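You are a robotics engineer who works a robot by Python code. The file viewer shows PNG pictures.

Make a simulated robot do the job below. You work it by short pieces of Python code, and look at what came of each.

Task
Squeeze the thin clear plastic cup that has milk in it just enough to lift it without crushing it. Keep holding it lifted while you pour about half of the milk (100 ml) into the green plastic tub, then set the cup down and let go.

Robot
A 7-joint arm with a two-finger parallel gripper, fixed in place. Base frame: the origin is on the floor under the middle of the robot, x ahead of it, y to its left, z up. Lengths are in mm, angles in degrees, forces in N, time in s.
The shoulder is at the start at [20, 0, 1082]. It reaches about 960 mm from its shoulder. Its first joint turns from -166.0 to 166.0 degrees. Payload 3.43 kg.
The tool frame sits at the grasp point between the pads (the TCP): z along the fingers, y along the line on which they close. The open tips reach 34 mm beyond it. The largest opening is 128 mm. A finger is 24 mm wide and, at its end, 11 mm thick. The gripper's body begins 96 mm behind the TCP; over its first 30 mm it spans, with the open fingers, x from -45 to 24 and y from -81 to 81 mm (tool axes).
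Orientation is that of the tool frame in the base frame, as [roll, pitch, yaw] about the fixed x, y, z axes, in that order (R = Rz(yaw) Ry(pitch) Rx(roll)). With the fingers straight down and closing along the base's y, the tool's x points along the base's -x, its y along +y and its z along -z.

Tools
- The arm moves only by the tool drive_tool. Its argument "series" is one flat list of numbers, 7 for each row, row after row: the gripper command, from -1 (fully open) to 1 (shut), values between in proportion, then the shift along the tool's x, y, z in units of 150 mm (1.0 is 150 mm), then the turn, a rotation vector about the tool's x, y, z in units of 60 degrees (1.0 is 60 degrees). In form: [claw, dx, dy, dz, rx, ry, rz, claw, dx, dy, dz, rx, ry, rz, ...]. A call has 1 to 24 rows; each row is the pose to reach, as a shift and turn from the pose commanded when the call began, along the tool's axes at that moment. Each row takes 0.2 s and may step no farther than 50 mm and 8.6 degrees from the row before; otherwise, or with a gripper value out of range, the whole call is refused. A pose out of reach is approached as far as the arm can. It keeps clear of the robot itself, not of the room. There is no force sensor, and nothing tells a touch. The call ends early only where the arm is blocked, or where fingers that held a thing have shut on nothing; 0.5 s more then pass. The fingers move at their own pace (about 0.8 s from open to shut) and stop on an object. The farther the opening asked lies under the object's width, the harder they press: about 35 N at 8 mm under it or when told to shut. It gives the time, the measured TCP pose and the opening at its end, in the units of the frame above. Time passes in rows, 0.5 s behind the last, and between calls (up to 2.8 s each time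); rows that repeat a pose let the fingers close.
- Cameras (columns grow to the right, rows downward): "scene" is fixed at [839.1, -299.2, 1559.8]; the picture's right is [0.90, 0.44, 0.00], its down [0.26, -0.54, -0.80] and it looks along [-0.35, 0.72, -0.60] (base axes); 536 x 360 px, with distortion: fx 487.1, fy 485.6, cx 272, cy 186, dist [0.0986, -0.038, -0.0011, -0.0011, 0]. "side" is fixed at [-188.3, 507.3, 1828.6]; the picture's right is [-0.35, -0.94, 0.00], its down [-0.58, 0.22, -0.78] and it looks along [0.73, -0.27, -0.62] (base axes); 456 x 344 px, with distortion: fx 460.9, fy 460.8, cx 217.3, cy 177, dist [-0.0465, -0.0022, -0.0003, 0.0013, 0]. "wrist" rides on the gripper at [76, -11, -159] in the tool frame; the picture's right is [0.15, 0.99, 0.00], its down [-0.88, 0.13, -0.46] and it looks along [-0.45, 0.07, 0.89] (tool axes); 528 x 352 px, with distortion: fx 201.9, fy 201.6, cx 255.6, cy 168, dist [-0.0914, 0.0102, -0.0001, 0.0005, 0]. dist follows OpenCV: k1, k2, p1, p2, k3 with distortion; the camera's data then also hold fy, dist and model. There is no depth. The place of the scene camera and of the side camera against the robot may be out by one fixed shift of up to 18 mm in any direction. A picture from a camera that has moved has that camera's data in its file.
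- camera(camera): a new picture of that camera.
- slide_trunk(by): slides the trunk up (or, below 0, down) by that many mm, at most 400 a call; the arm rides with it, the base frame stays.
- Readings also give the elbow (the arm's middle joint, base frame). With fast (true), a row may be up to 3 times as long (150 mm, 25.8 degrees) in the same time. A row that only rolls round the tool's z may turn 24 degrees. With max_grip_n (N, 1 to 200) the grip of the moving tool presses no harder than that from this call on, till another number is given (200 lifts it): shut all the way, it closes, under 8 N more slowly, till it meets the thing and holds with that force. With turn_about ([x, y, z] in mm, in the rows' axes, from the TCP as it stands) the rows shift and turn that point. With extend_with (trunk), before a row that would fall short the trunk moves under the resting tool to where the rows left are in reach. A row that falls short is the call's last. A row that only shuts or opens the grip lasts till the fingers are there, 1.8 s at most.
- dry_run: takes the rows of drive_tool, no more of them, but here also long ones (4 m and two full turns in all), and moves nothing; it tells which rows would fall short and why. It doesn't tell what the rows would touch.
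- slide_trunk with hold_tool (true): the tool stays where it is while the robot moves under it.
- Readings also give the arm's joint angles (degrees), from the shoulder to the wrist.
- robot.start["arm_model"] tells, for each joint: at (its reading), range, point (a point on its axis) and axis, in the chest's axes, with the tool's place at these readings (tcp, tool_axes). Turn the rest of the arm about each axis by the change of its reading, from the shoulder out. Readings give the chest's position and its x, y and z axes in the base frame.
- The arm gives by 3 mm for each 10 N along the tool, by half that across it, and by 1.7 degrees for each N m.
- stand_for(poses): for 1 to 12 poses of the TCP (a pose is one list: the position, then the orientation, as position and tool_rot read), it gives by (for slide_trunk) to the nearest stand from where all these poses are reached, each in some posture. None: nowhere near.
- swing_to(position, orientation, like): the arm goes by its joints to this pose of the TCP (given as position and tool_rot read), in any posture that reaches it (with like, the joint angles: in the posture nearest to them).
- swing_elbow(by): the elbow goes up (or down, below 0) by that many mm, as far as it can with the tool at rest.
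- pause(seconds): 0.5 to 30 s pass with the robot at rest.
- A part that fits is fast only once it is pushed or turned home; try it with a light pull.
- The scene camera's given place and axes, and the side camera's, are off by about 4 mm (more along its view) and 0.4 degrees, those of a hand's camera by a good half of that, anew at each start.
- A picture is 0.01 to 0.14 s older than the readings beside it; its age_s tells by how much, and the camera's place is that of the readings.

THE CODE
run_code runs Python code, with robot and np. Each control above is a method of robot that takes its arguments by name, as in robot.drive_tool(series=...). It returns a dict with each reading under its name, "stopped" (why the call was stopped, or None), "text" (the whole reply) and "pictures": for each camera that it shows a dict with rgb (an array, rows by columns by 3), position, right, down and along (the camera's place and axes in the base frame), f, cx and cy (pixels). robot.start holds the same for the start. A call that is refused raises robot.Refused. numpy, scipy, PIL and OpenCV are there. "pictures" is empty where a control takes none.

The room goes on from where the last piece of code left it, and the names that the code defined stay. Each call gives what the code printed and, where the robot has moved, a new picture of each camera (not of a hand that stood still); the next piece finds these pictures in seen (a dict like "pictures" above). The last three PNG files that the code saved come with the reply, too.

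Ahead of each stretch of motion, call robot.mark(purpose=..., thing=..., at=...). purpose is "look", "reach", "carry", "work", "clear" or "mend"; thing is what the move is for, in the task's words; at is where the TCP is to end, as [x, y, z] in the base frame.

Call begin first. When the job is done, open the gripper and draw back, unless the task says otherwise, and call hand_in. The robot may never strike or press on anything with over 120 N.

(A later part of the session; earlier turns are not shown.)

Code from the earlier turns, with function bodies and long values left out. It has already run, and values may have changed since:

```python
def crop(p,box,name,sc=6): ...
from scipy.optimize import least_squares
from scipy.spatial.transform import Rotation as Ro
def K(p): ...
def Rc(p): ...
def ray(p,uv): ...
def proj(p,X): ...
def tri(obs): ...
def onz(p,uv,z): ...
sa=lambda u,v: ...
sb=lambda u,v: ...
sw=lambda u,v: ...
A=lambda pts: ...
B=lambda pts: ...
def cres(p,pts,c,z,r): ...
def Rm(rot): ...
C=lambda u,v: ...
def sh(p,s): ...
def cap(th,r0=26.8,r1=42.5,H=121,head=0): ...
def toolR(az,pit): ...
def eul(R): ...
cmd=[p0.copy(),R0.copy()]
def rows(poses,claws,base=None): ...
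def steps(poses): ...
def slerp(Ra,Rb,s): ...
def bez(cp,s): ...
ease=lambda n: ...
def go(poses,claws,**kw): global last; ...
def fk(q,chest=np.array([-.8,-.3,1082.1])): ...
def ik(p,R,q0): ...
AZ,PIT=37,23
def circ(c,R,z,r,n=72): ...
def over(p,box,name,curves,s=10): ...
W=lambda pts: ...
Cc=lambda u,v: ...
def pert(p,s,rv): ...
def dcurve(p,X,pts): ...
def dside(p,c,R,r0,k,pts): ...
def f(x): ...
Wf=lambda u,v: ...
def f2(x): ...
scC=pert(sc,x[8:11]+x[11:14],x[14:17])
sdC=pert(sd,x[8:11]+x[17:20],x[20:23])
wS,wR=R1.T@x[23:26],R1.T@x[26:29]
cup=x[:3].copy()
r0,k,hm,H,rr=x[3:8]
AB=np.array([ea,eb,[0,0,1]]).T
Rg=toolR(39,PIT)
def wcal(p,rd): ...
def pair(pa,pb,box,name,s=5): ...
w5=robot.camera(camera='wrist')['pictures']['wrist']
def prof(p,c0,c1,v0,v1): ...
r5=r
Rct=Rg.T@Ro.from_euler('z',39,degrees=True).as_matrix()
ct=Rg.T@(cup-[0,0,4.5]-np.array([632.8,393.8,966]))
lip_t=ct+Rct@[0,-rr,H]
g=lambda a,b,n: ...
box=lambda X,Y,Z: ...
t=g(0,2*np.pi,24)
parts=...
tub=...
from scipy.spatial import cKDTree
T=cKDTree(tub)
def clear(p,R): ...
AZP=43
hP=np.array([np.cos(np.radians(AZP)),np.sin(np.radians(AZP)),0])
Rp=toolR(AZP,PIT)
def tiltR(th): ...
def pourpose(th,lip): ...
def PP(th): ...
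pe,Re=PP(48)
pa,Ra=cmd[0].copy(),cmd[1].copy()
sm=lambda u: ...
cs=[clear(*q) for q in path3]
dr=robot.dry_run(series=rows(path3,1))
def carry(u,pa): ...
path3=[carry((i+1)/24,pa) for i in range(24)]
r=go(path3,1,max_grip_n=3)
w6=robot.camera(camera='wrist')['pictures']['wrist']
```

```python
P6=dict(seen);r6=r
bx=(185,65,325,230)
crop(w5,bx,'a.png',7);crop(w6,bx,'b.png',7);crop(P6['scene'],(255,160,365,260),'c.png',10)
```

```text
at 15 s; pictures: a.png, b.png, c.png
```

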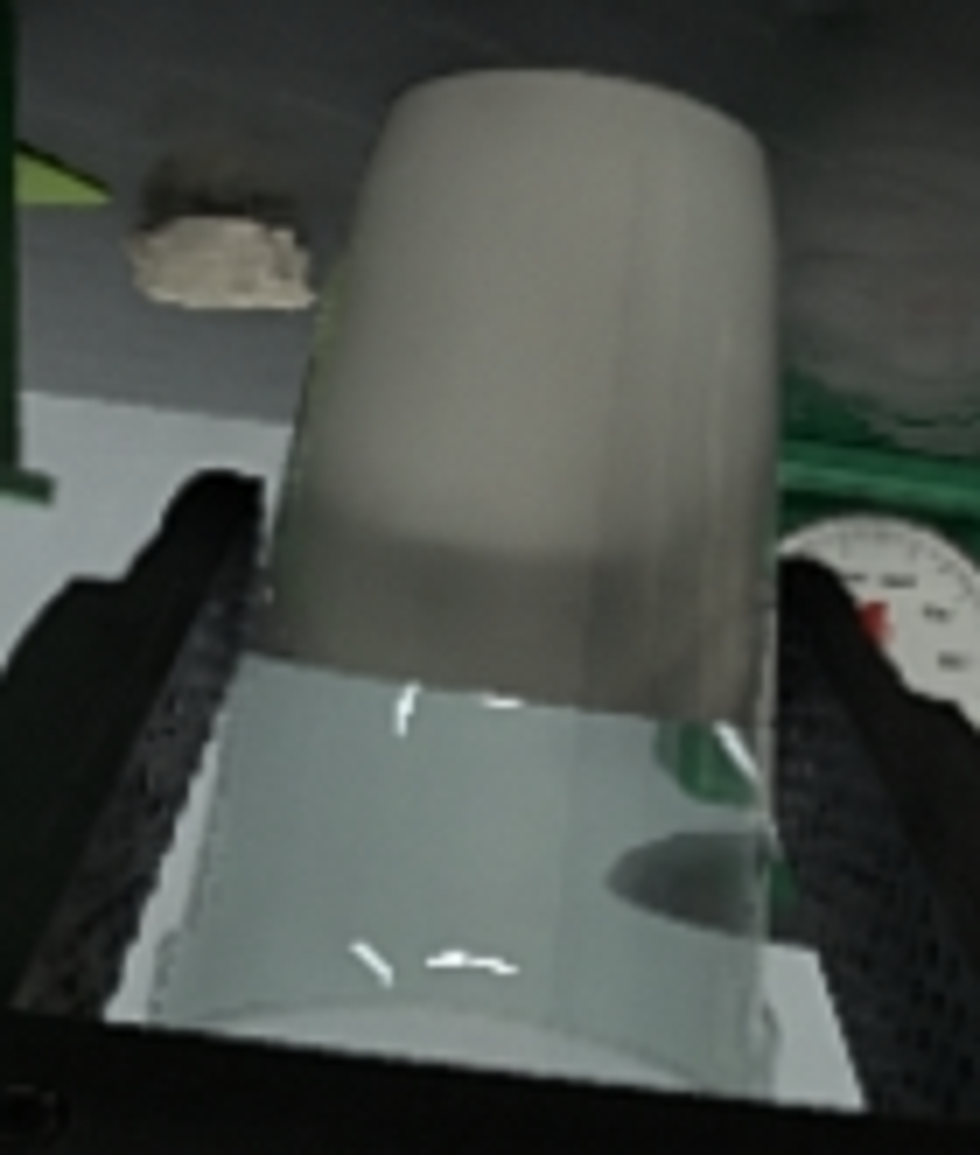

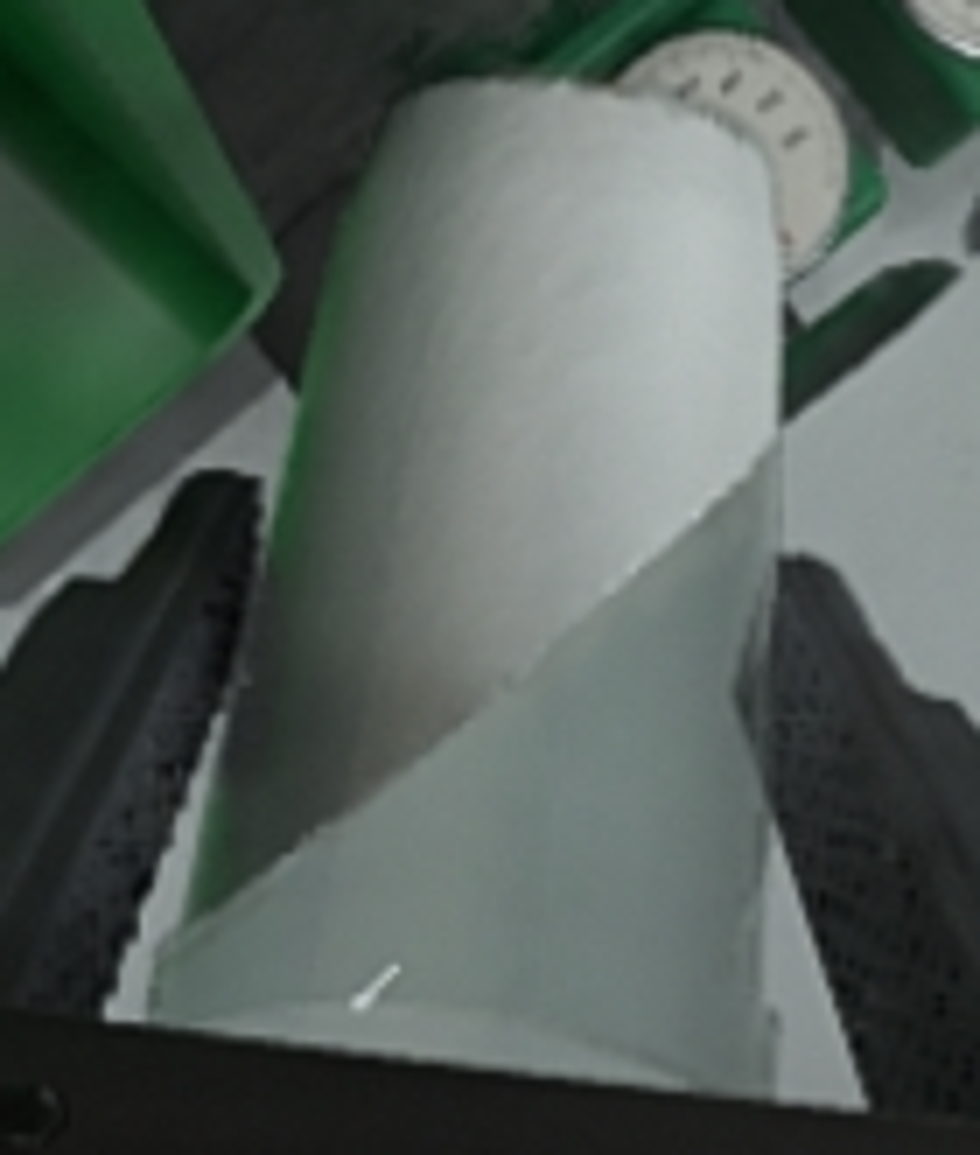

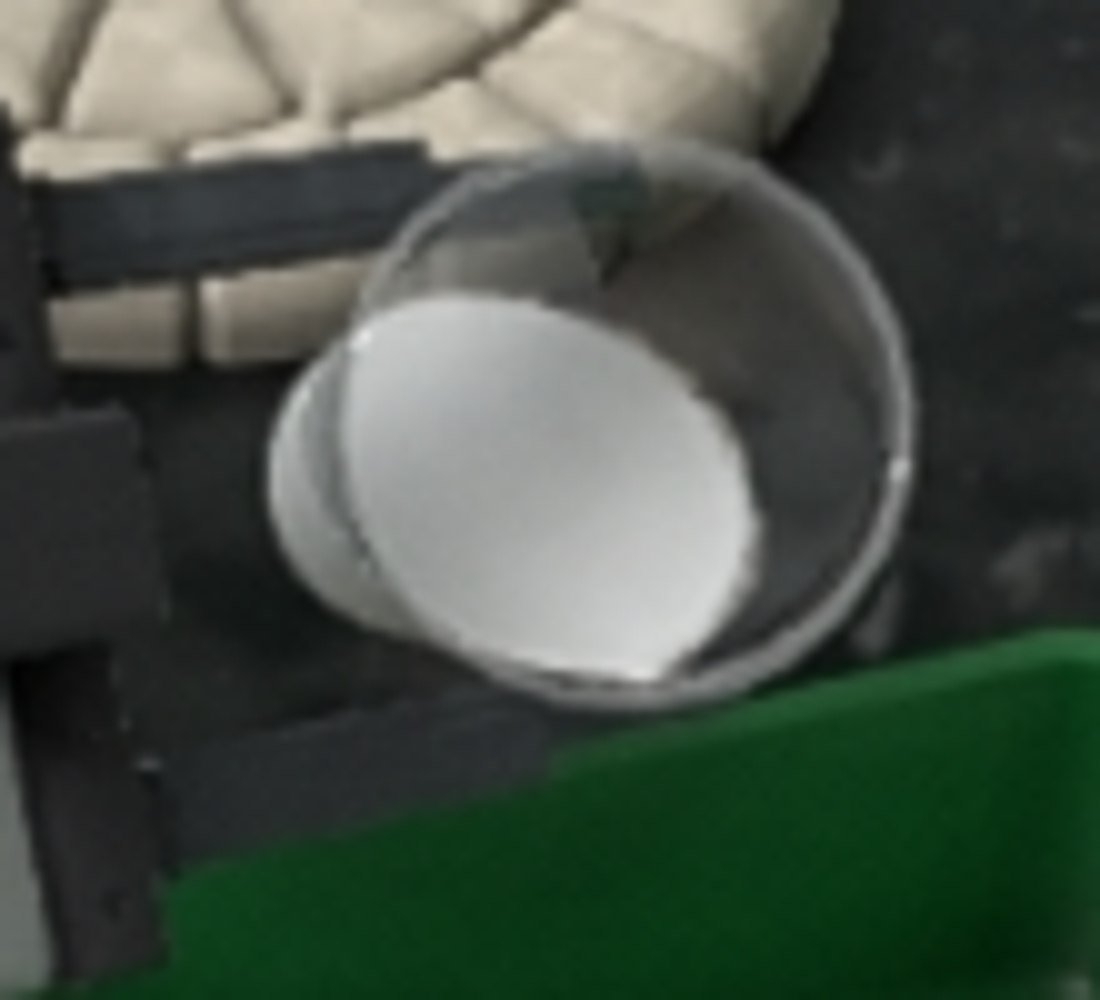

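```python
Q=lambda pts:[(185+u/7-.5,65+v/7-.5) for u,v in pts]
base5=Q([(400,97),(435,77),(490,68),(550,68),(610,75),(670,89),(720,110),(755,138)])
side5=Q([(377,150),(352,235),(290,440),(270,540),(200,850),(180,920),(772,200),(778,300),(779,420),(770,950)])
rim5=Q([(230,1017),(290,1005),(360,1000),(440,1005),(520,1018),(600,1042),(670,1075)])
def nomcam(p,rd):
    R=Rm(rd['tool_rot']);q=dict(p);q['position']=np.array(rd['position'])+R@[76.7,-11.2,-159.2];return pert(q,R@wS,R@wR)
c5=nomcam(w5,r5);p5=np.array(r5['position']);R5=Rm(r5['tool_rot'])
def f(y):
    c=p5+R5@y[:3];R=R5@Rct@Ro.from_rotvec([y[3],y[4],0],degrees=True).as_matrix()
    return np.r_[dcurve(c5,circ(c,R,0,r0,145),base5),dside(c5,c,R,r0,k,side5),dcurve(c5,circ(c,R,H-.5,r0+k*H+.5,145),rim5),y[4]/3]
ft=least_squares(f,np.r_[ct,0,0.]);y=ft.x;print(y.round(2),ft.fun.round(1))
ct2=y[:3];Rct2=Rct@Ro.from_rotvec([y[3],y[4],0],degrees=True).as_matrix()
def vol(c,R,zl):
    z=(np.arange(600)+.5)/600*(H-.5)+.5;r=r0-.3+k*z;ct_=R[2,2];st=max(np.sqrt(1-ct_**2),1e-6)
    q=np.clip((c[2]+z*ct_-zl)/st/r,-1,1);return float((r*r*(np.arccos(q)-q*np.sqrt(1-q*q))).sum()*(H-.5)/600/1e3)
def measure(p,rd,pts,far=False):
    cam=nomcam(p,rd);Rt=Rm(rd['tool_rot']);c=np.array(rd['position'])+Rt@ct2;R=Rt@Rct2;zs=[]
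    for uv in pts:
        a,d=ray(cam,uv);t=np.linspace(80,280,4001);X=a+t[:,None]*d;Y=(X-c)@R;ins=np.where(np.hypot(Y[:,0],Y[:,1])<r0-.3+k*Y[:,2])[0]
        if len(ins):zs.append(X[ins[-1 if far else 0],2])
    lipz=circ(c,R,H,r0+k*H)[:,2].min()
    print('tilt',np.degrees(np.arccos(R[2,2])).round(2),'levels',np.round(zs,1),'cam z',cam['position'][2].round(1),'lip',lipz.round(1),'vol',round(vol(c,R,np.mean(zs)),1),'capacity',round(vol(c,R,lipz),1))
    return c,R
measure(w5,r5,Q([(280,660),(360,677),(450,691),(560,707),(650,719)]))
c,R=measure(w6,r6,Q([(230,903),(320,831),(420,762),(510,688),(610,598),(700,520),(755,465)]))
print('lip',(circ(c,R,H,rr)[circ(c,R,H,rr)[:,2].argmin()]@AB).round())
over(dict(scC,rgb=P6['scene']['rgb']),(255,160,365,260),'c.png',[circ(c,R,0,r0),circ(c,R,H,rr)],10)
over(dict(sdC,rgb=P6['side']['rgb']),(140,165,260,270),'b.png',[circ(c,R,0,r0),circ(c,R,H,rr)],9)
```

```text
[59.26  0.13 36.87 -0.49 -1.99] [-0.1  0.6  0.5  0.4  0.3  0.3  0.1 -0.5 -0.6 -0.3  0.5 -0.3 -1.5 -1.2
 -0.7 -0.1 -0.1 -1.4  0.7 -0.1 -0.7 -0.7 -0.4  0.5  2.  -0.7]
tilt 2.14 levels [991.8 992.1 992.1 992.2 992.3] cam z 984.9 lip 1044.9 vol 205.0 capacity 452.2
tilt 47.55 levels [1057.7 1057.6 1058.7 1058.8 1058.5 1058.8 1058.5] cam z 1047.0 lip 1066.8 vol 198.4 capacity 248.8
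lip [ 638. -329. 1065.]
at 15 s; pictures: c.png, b.png
```

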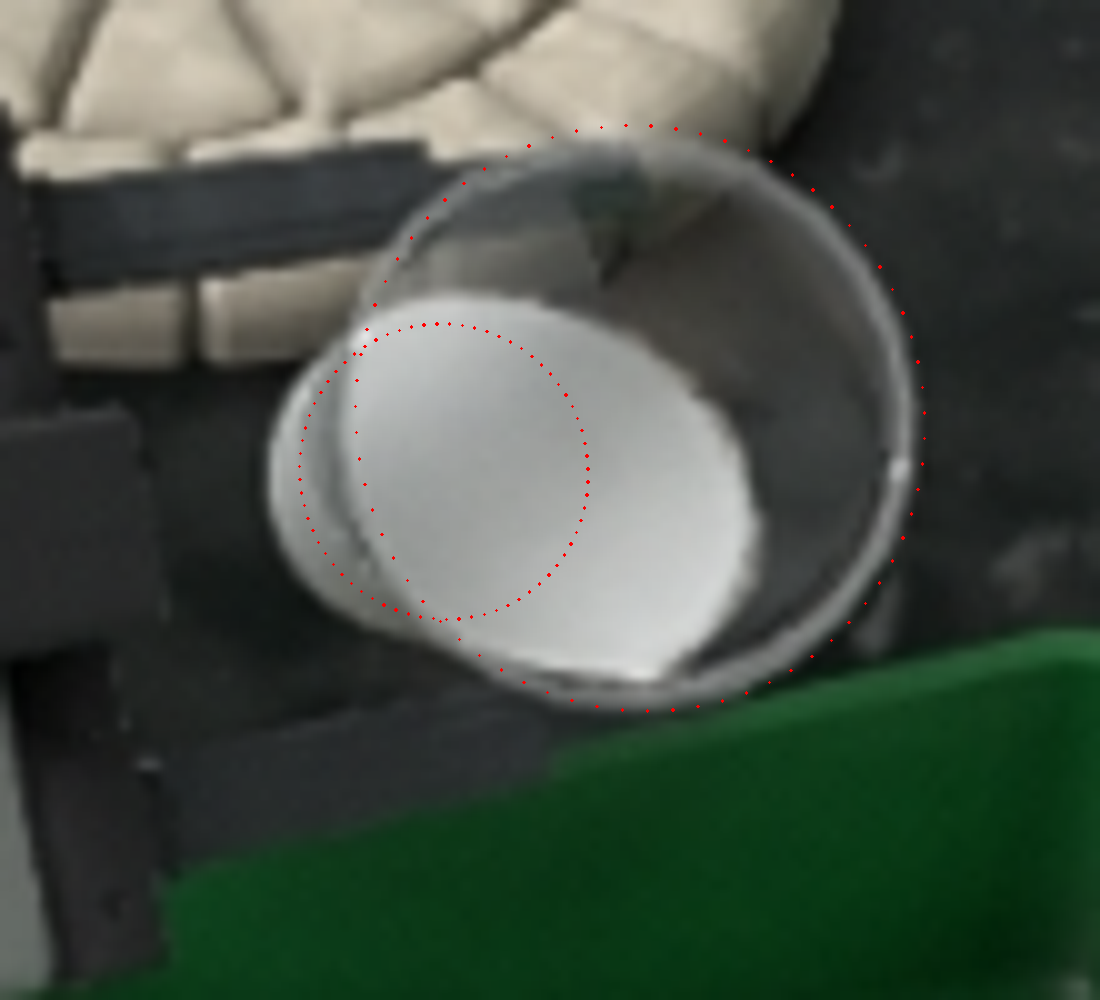

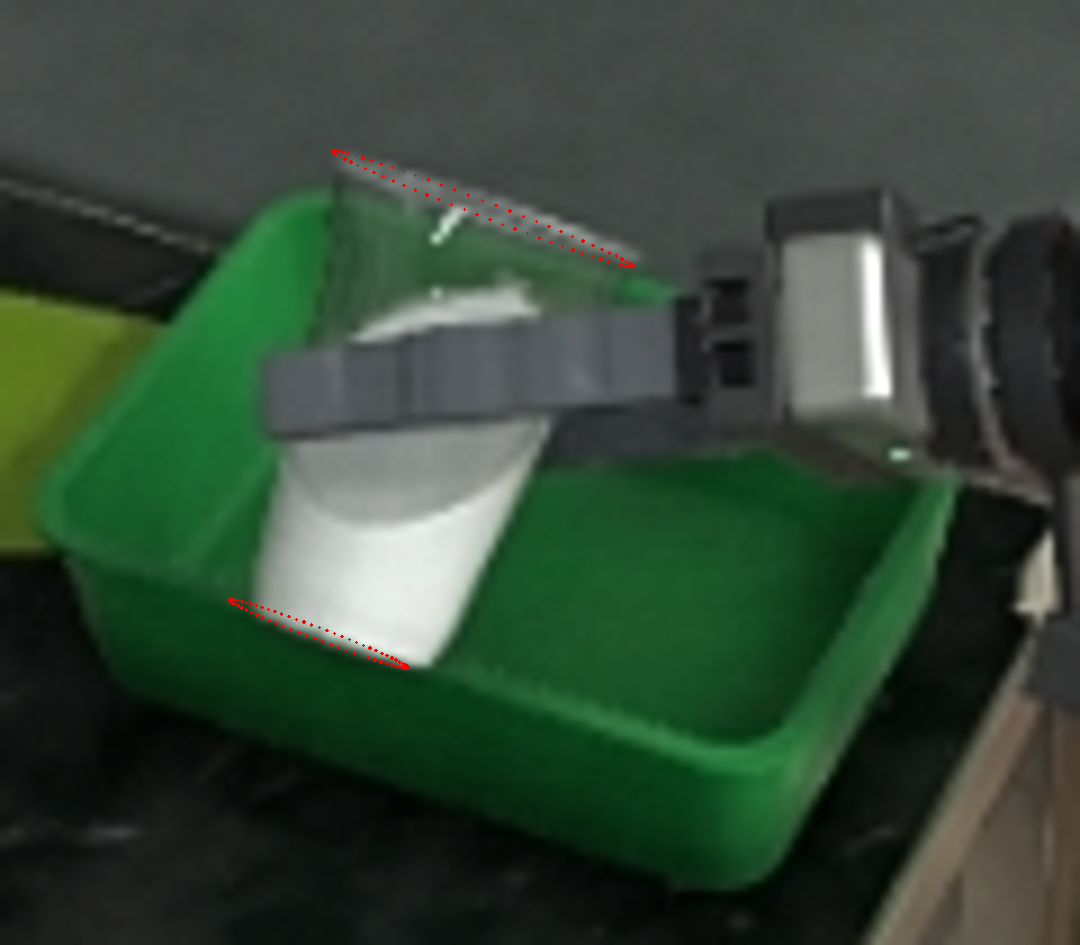

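```python
ths=[48.6,50,51.7,53.3,54.7,55.8]+list(np.linspace(56.7,64.6,13))+[65.1,65.4,65.5]
path4=[PP(t_) for t_ in ths]
robot.mark(purpose='work',thing='pour half of the milk into the green tub',at=[float(v) for v in path4[-1][0].round()])
r=go(path4,1,max_grip_n=3);r7=r
w7=robot.camera(camera='wrist')['pictures']['wrist'];s7=robot.camera(camera='scene')['pictures']['scene']
crop(w7,bx,'a.png',7);crop(s7,(235,160,425,360),'b.png',5)
```

```text
t: 19.7
position: [632.8, 266.3, 1063.5]
tool_rot: [100.0, 22.6, 157.9]
grip_width: 71.5
joint angles: [5.1, 38.4, 13.1, 101.1, -76.0, -56.9, 104.4]
elbow: [272.0, -12.4, 1341.6]
joints allow a turn about the tool's z of: [70.0, -280.0]
trunk travel left (down, up): [-145.0, 179.0]
chest position: [-0.7, -0.3, 1081.8]
chest axes: [[1.0, 0.0, -0.0001], [0.0, 1.0, -0.0001], [0.0001, 0.0001, 1.0]] None
at 20 s; pictures: scene, wrist, side, a.png, b.png
```

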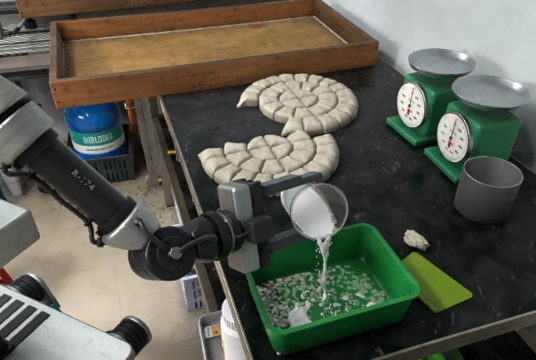

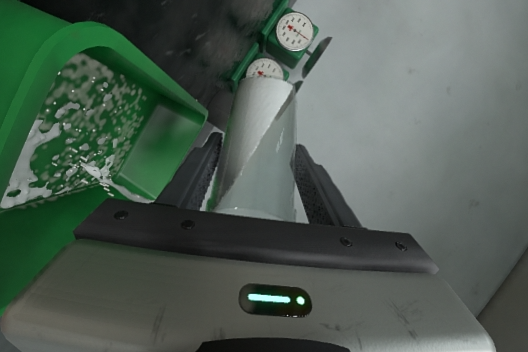

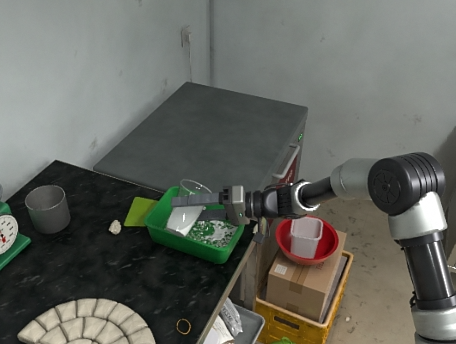

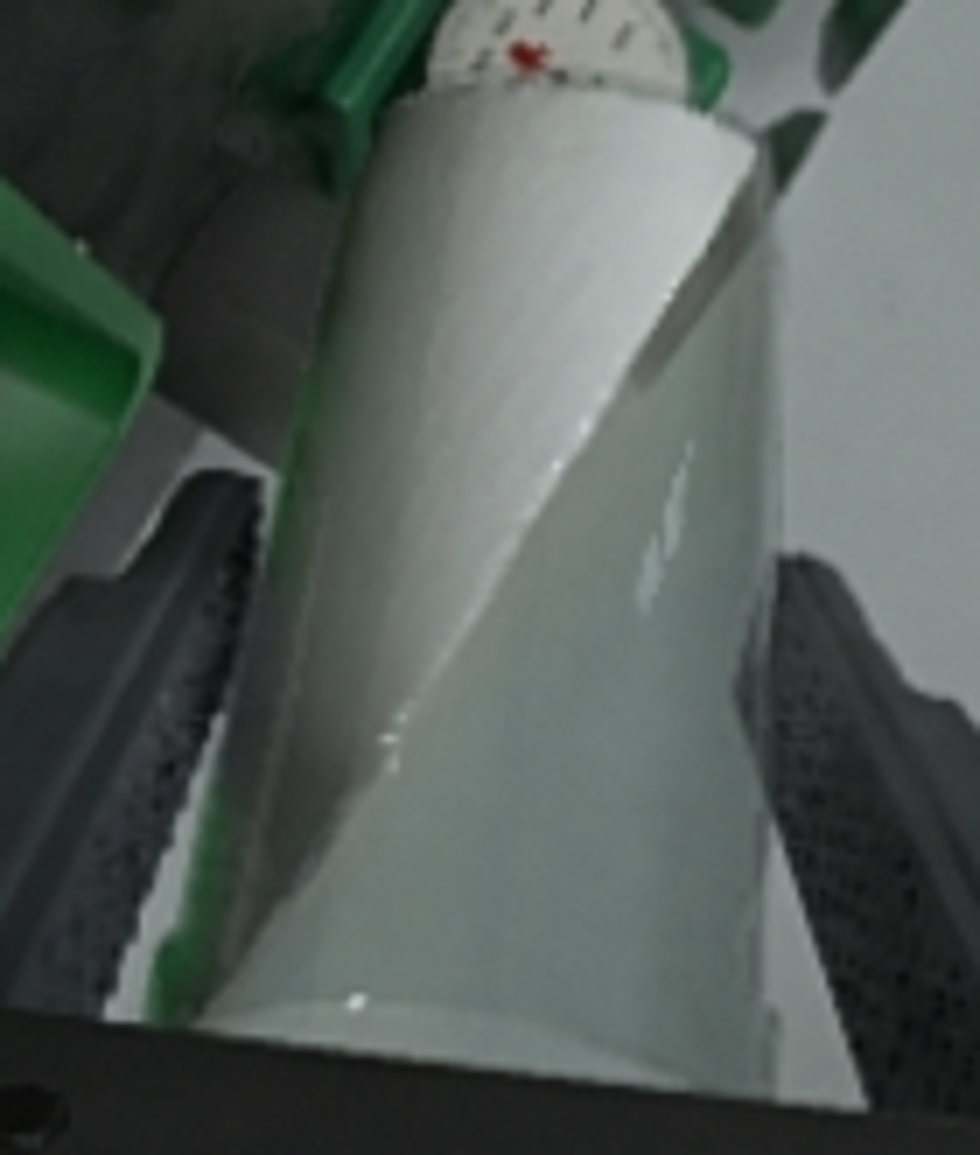

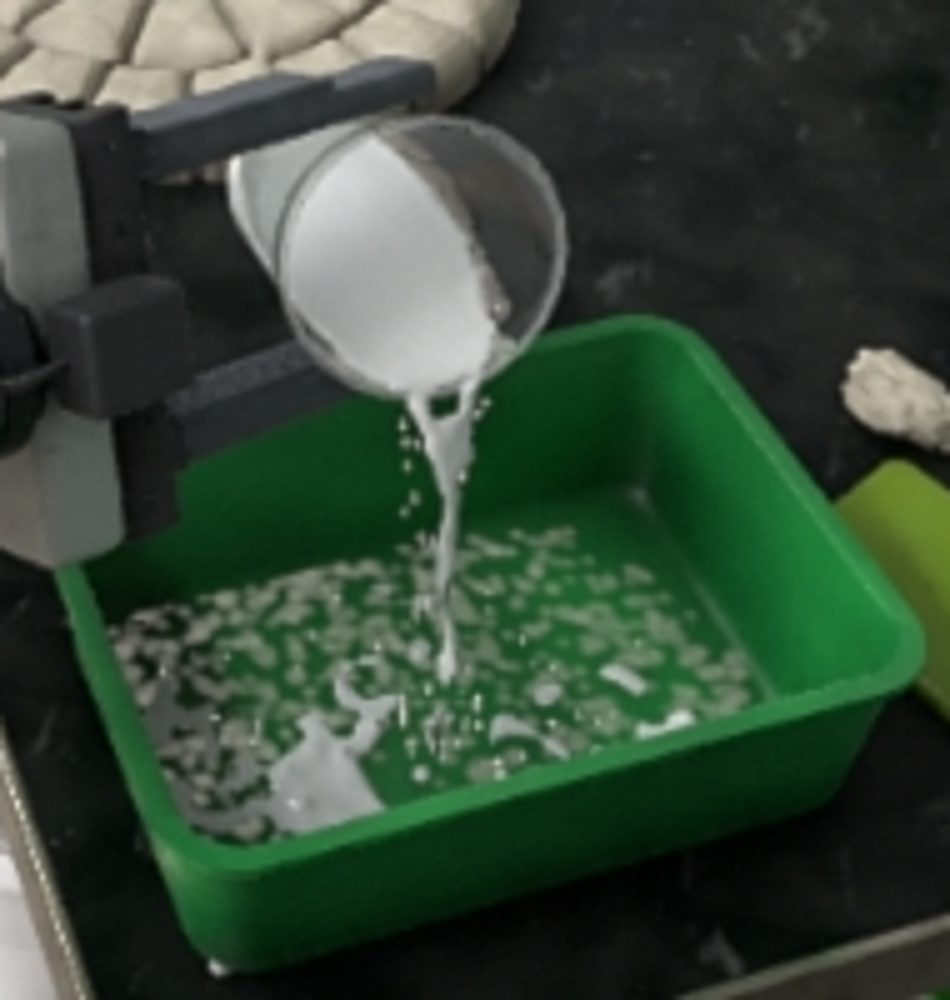

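```python
measure(w7,r7,Q([(240,975),(300,885),(360,785),(430,685),(490,590),(560,470),(630,365),(700,255),(745,180)]))
r8=robot.camera(camera='wrist');print(r8['text']);w8=r8['pictures']['wrist'];s8=robot.camera(camera='scene')['pictures']['scene']
crop(w8,bx,'a.png',7);crop(s8,(235,160,425,360),'b.png',5)
```

```text
tilt 64.92 levels [1054.  1054.3 1053.9 1054.5 1054.5 1054.  1054.3 1054.4 1054.3] cam z 1049.3 lip 1049.3 vol 151.3 capacity 114.0
taken
at 23 s; pictures: a.png, b.png
```

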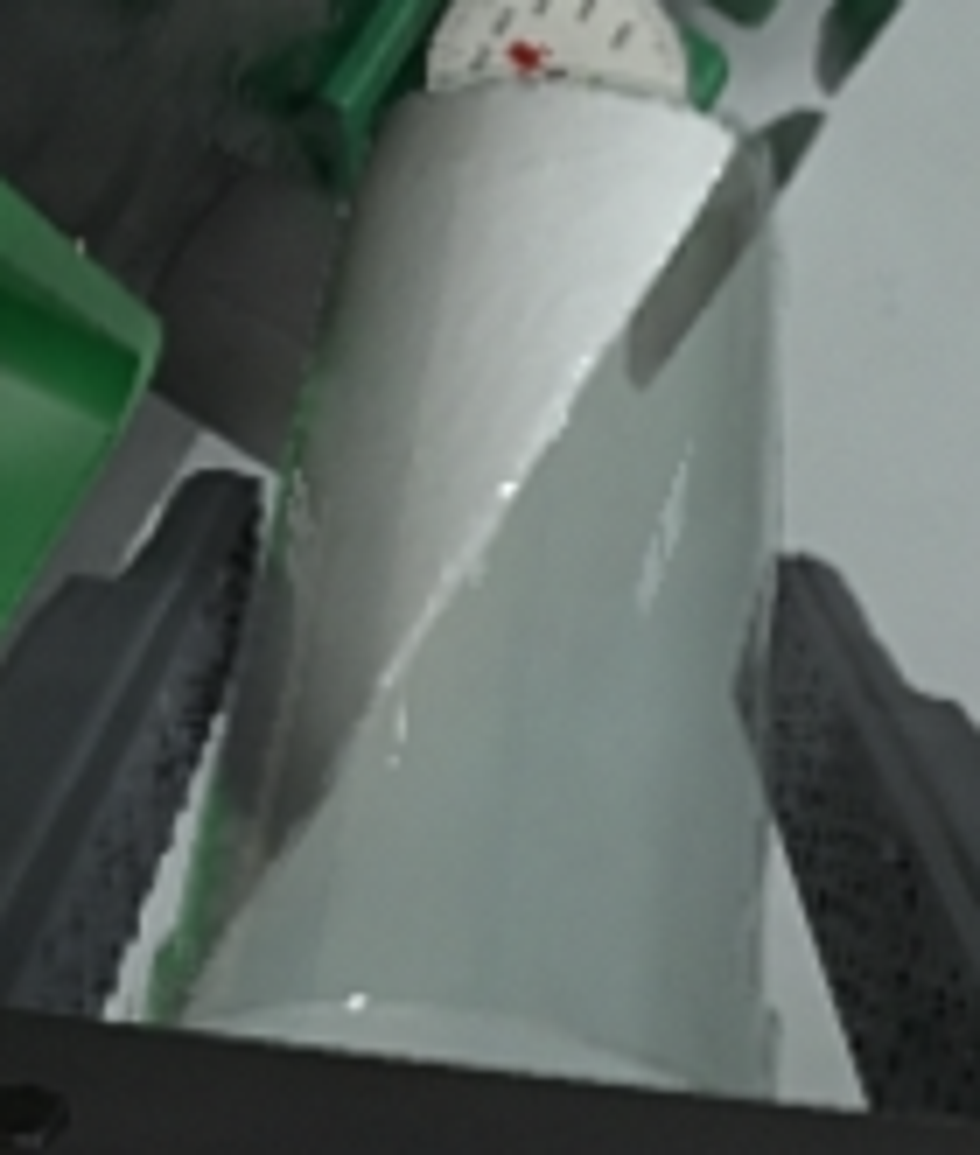

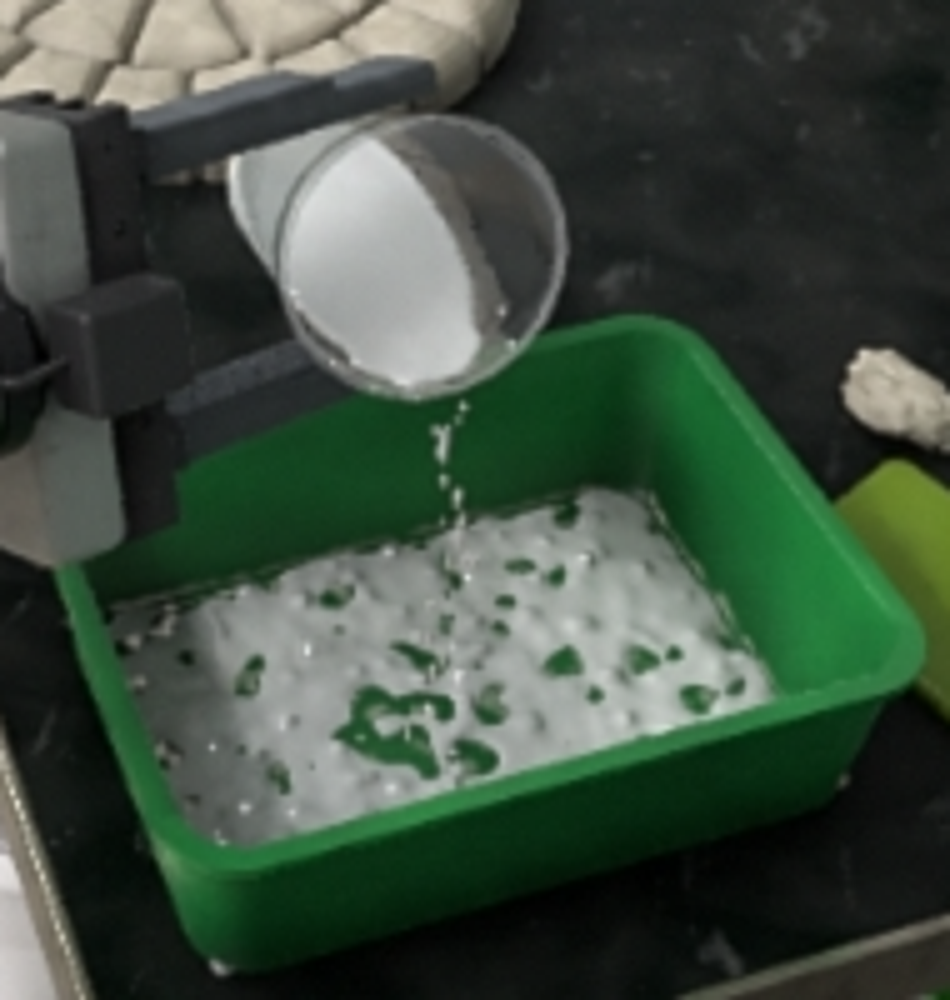

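```python
measure(w8,r7,Q([(215,960),(275,868),(335,778),(385,695),(440,610),(510,497),(570,405),(625,320),(680,232),(725,160)]))
w9=robot.camera(camera='wrist')['pictures']['wrist'];s9=robot.camera(camera='scene')['pictures']['scene']
crop(w9,bx,'a.png',7);crop(s9,(235,160,425,360),'b.png',5)
```

```text
tilt 64.92 levels [1050.9 1051.  1051.3 1051.  1051.1 1051.  1051.1 1051.2 1051.1 1051. ] cam z 1049.3 lip 1049.3 vol 126.9 capacity 114.0
at 25 s; pictures: a.png, b.png
```

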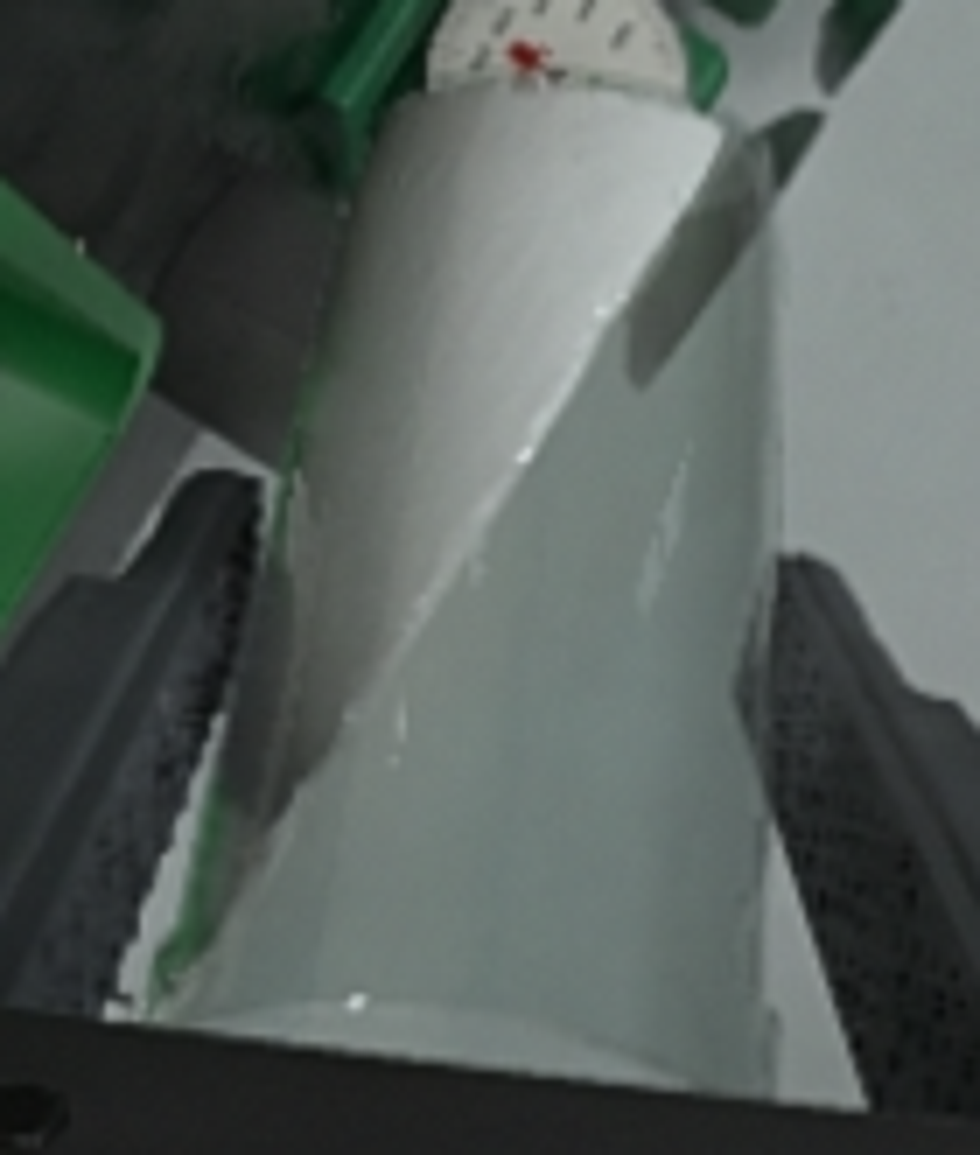

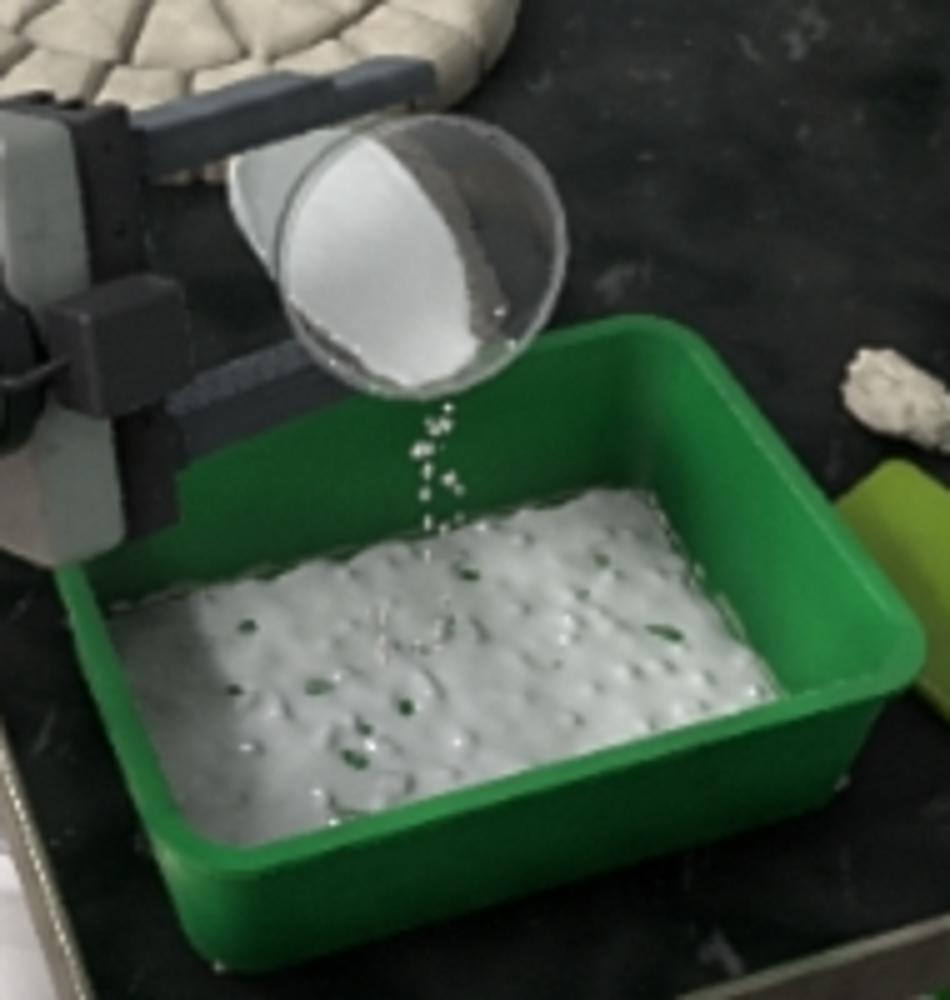

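```python
from scipy.ndimage import gaussian_filter1d
def autovol(p,rd):
    gimg=p['rgb'].astype(float).mean(2);pts=[]
    for v in range(92,122,2):
        u0=int(round(185+(725-((v+.5-65)*7-160)*0.635)/7))
        d=gaussian_filter1d(gimg[v],.8,order=1);i=u0-14+d[u0-14:u0+4].argmin()
        pts.append((i+.5*(d[i-1]-d[i+1])/(d[i-1]-2*d[i]+d[i+1]+1e-9),v))
    cam=nomcam(p,rd);Rt=Rm(rd['tool_rot']);c=np.array(rd['position'])+Rt@ct2;R=Rt@Rct2;zs=[]
    for uv in pts:
        a,d=ray(cam,uv);t=np.linspace(80,280,4001);X=a+t[:,None]*d;Y=(X-c)@R;ins=np.where(np.hypot(Y[:,0],Y[:,1])<r0-.3+k*Y[:,2])[0]
        if len(ins):zs.append(X[ins[0],2])
    return vol(c,R,np.median(zs)),float(np.std(zs))
wp=lambda:robot.camera(camera='wrist')['pictures']['wrist']
vnow=autovol(wp(),r7);print(autovol(w8,r7),autovol(w9,r7),vnow)
assert 110<vnow[0]<126
TH=68.2
robot.mark(purpose='work',thing='pour half of the milk into the green tub',at=[float(v) for v in PP(TH)[0].round()])
r=go([PP(65.5+(TH-65.5)*s) for s in ease(4)],1,max_grip_n=3);r10=r
for i in range(7):
    w10=wp()
    try: v_=autovol(w10,r10)
    except Exception as e: print(e);break
    print(i,v_)
    if v_[0]<=105:break
    robot.pause(seconds=.5)
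r=go([PP(TH+(46-TH)*s) for s in ease(7)],1,max_grip_n=3);r11=r
w11=wp();s11=robot.camera(camera='scene')['pictures']['scene']
crop(w10,bx,'a.png',7);crop(w11,bx,'b.png',7);crop(s11,(235,160,425,360),'c.png',5)
```

```text
(130.26897746407994, 0.2925282178183017) (120.95181240701577, 0.18381115351675095) (121.54932094950398, 0.24927776590176084)
t: 29.4
position: [632.8, 265.8, 1067.1]
tool_rot: [99.0, 20.1, 157.5]
grip_width: 71.4
joint angles: [5.6, 38.6, 13.4, 101.0, -76.1, -57.8, 106.9]
elbow: [275.9, -17.1, 1341.5]
joints allow a turn about the tool's z of: [60.0, -280.0]
trunk travel left (down, up): [-145.0, 179.0]
chest position: [-0.7, -0.3, 1081.8]
chest axes: [[1.0, 0.0, -0.0001], [0.0, 1.0, 0.0], [0.0001, 0.0, 1.0]] None
0 (118.51592198909806, 0.10003537215036667)
1 (115.75530676536923, 0.1295771869429654)
2 (112.651992252037, 0.15995963291197537)
3 (108.720724585407, 0.1667270456636936)
4 (107.01433536455835, 0.16530120056456837)
5 (107.448801488388, 0.08883451782367782)
6 (106.91272295594653, 0.11202541228042304)
t: 34.9
position: [630.9, 267.7, 1060.7]
tool_rot: [110.5, 39.7, 163.5]
grip_width: 71.4
joint angles: [1.7, 34.2, 10.8, 103.4, -75.5, -49.3, 89.3]
elbow: [252.1, -0.9, 1359.6]
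joints allow a turn about the tool's z of: [80.0, -270.0]
trunk travel left (down, up): [-145.0, 179.0]
chest position: [-0.8, -0.3, 1081.8]
chest axes: [[1.0, 0.0, 0.0], [0.0, 1.0, -0.0001], [0.0, 0.0001, 1.0]] None
at 35 s; pictures: scene, wrist, side, a.png, b.png, c.png
```

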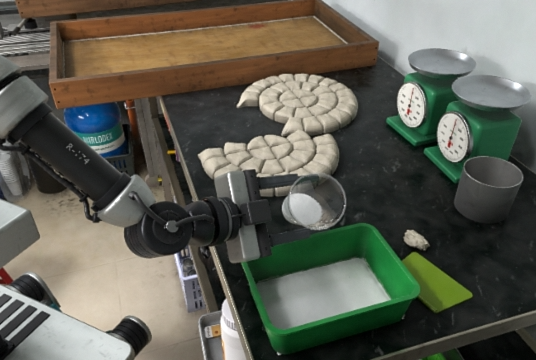

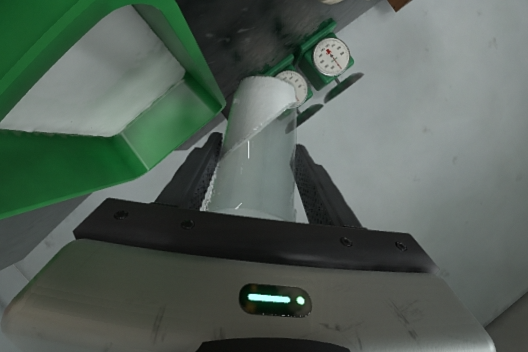

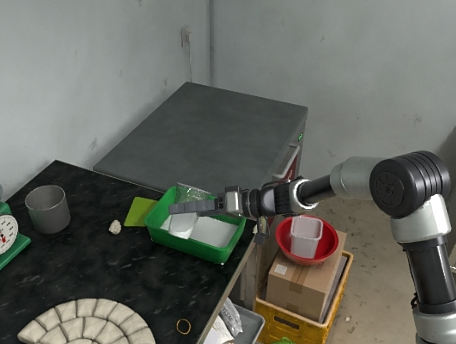

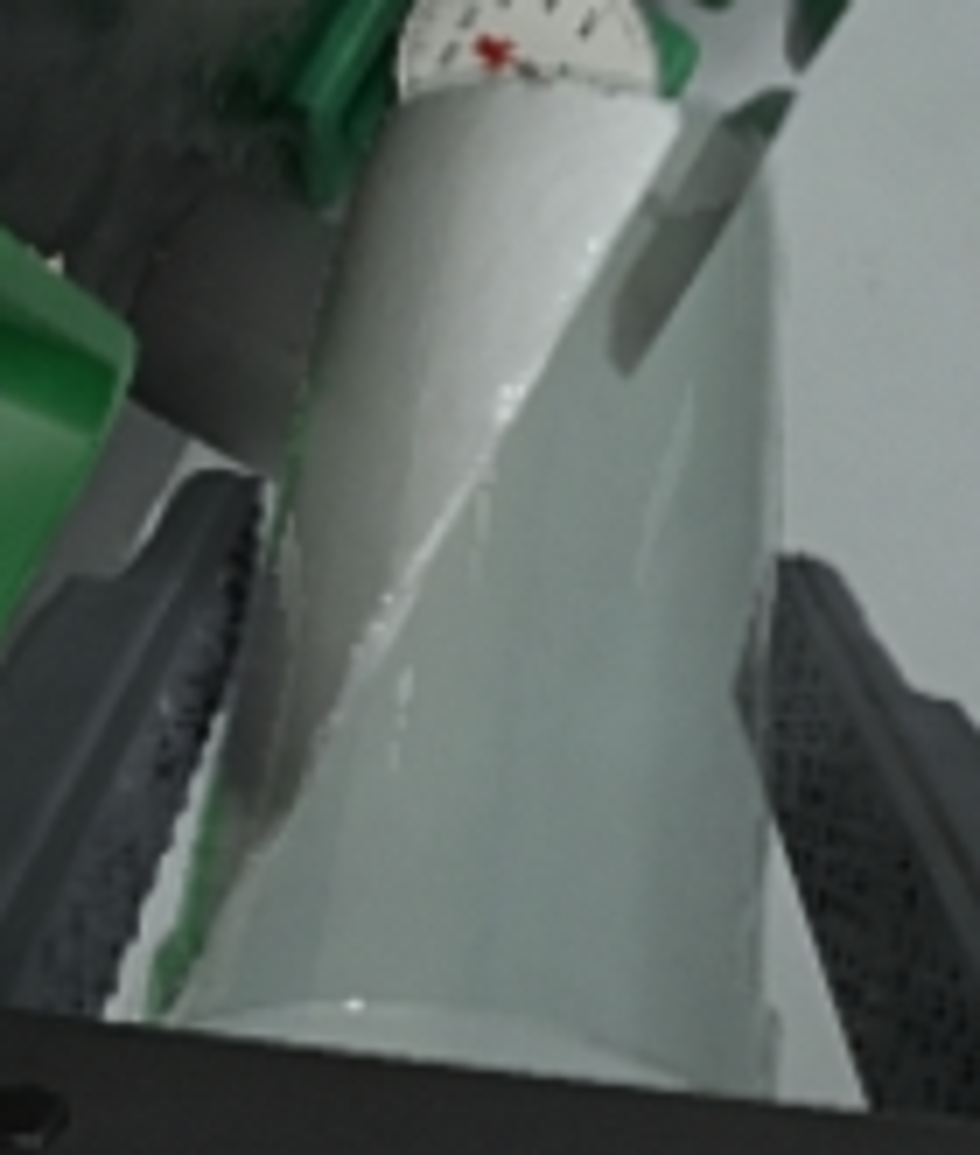

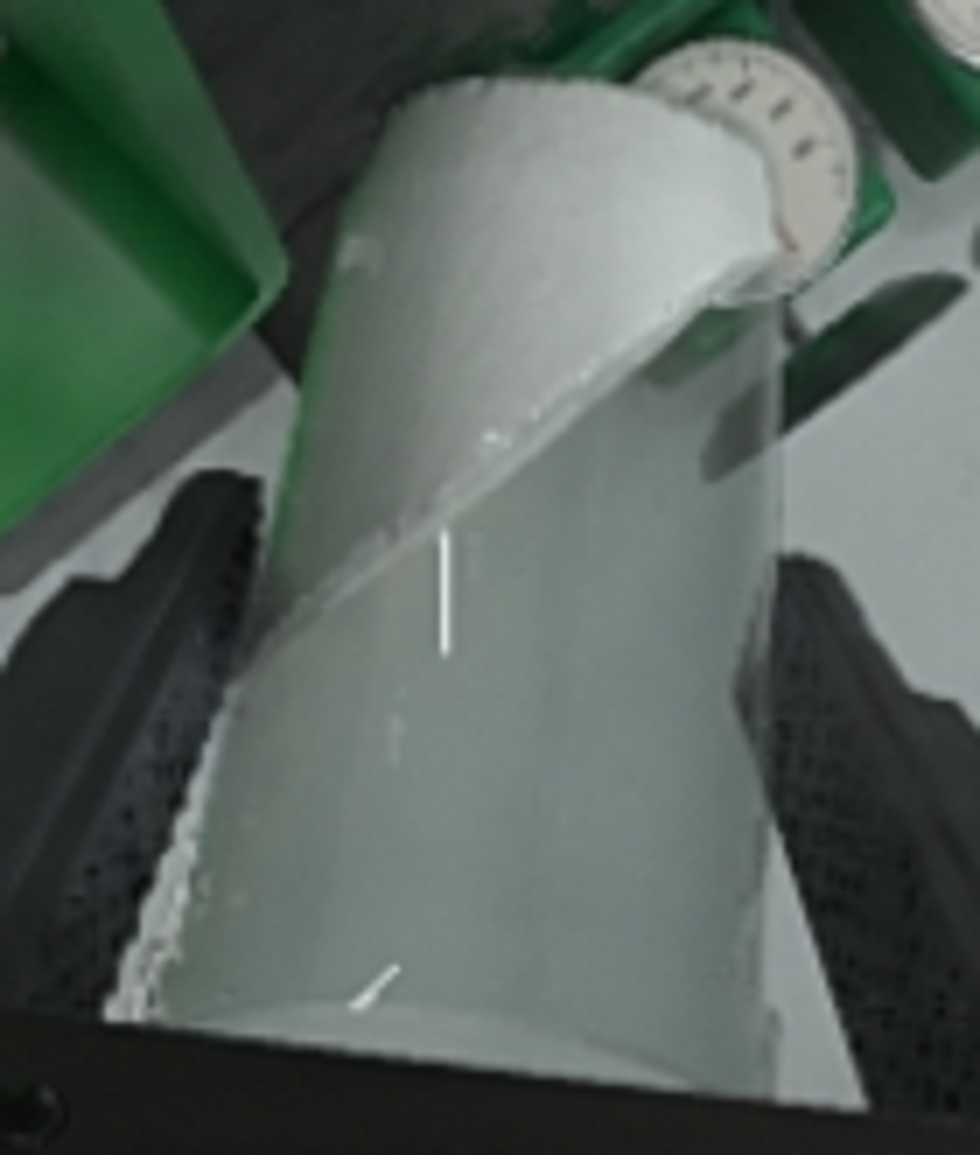

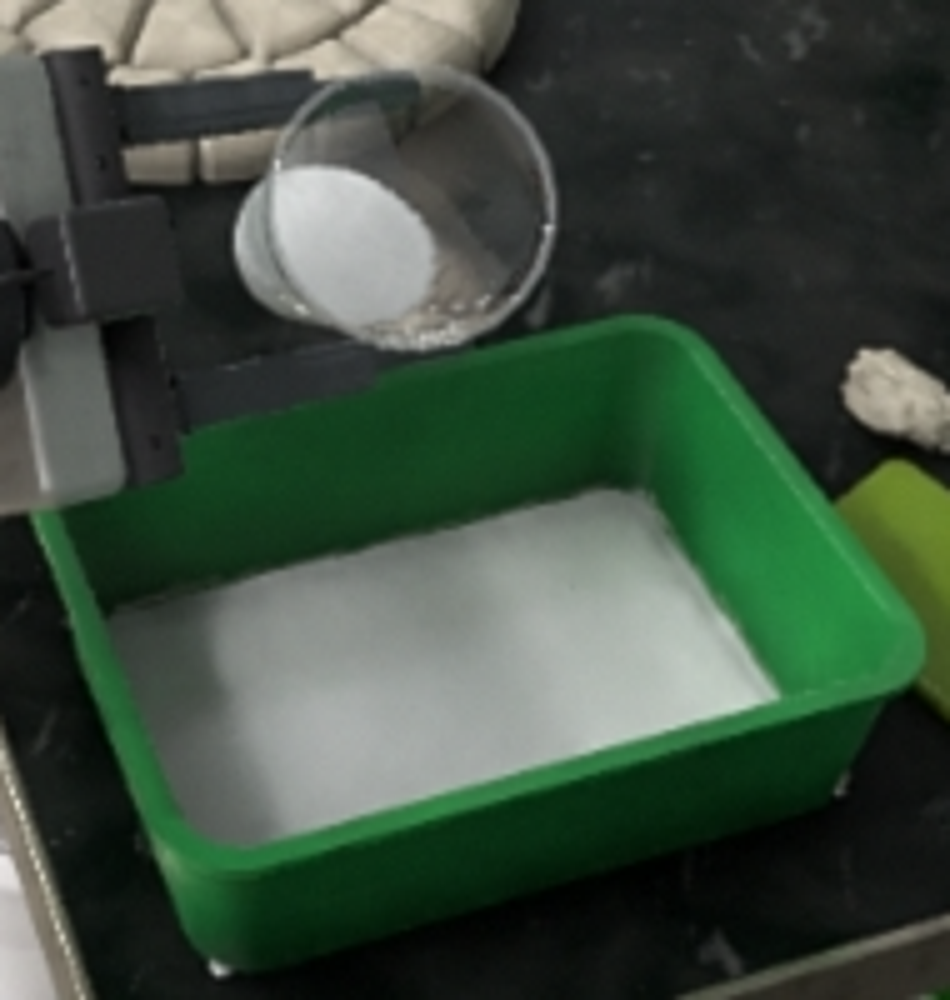

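```python
measure(w11,r11,Q([(330,583),(400,528),(460,480),(535,418),(590,372),(660,318),(720,272)]))
measure(w11,r11,Q([(320,612),(400,550),(470,495),(540,442),(600,392),(670,336),(715,300)]),far=True)
measure(w10,r10,Q([(330,730),(390,620),(450,515),(510,425),(570,320),(625,222),(672,140)]))
w12=wp();crop(w12,bx,'a.png',7)
crop(robot.camera(camera='side')['pictures']['side'],(130,165,270,280),'b.png',8)
```

```text
tilt 45.66 levels [1038.3 1038.6 1038.6 1038.4 1038.1 1038.  1037.7] cam z 1047.5 lip 1069.8 vol 95.6 capacity 259.9
tilt 45.66 levels [1038.2 1038.  1037.9 1038.1 1037.9 1038.  1038.1] cam z 1047.5 lip 1069.8 vol 94.6 capacity 259.9
tilt 67.57 levels [1051.6 1051.4 1051.4 1052.2 1052.2 1052.  1052. ] cam z 1053.5 lip 1049.7 vol 104.9 capacity 90.2
at 35 s; pictures: a.png, b.png
```

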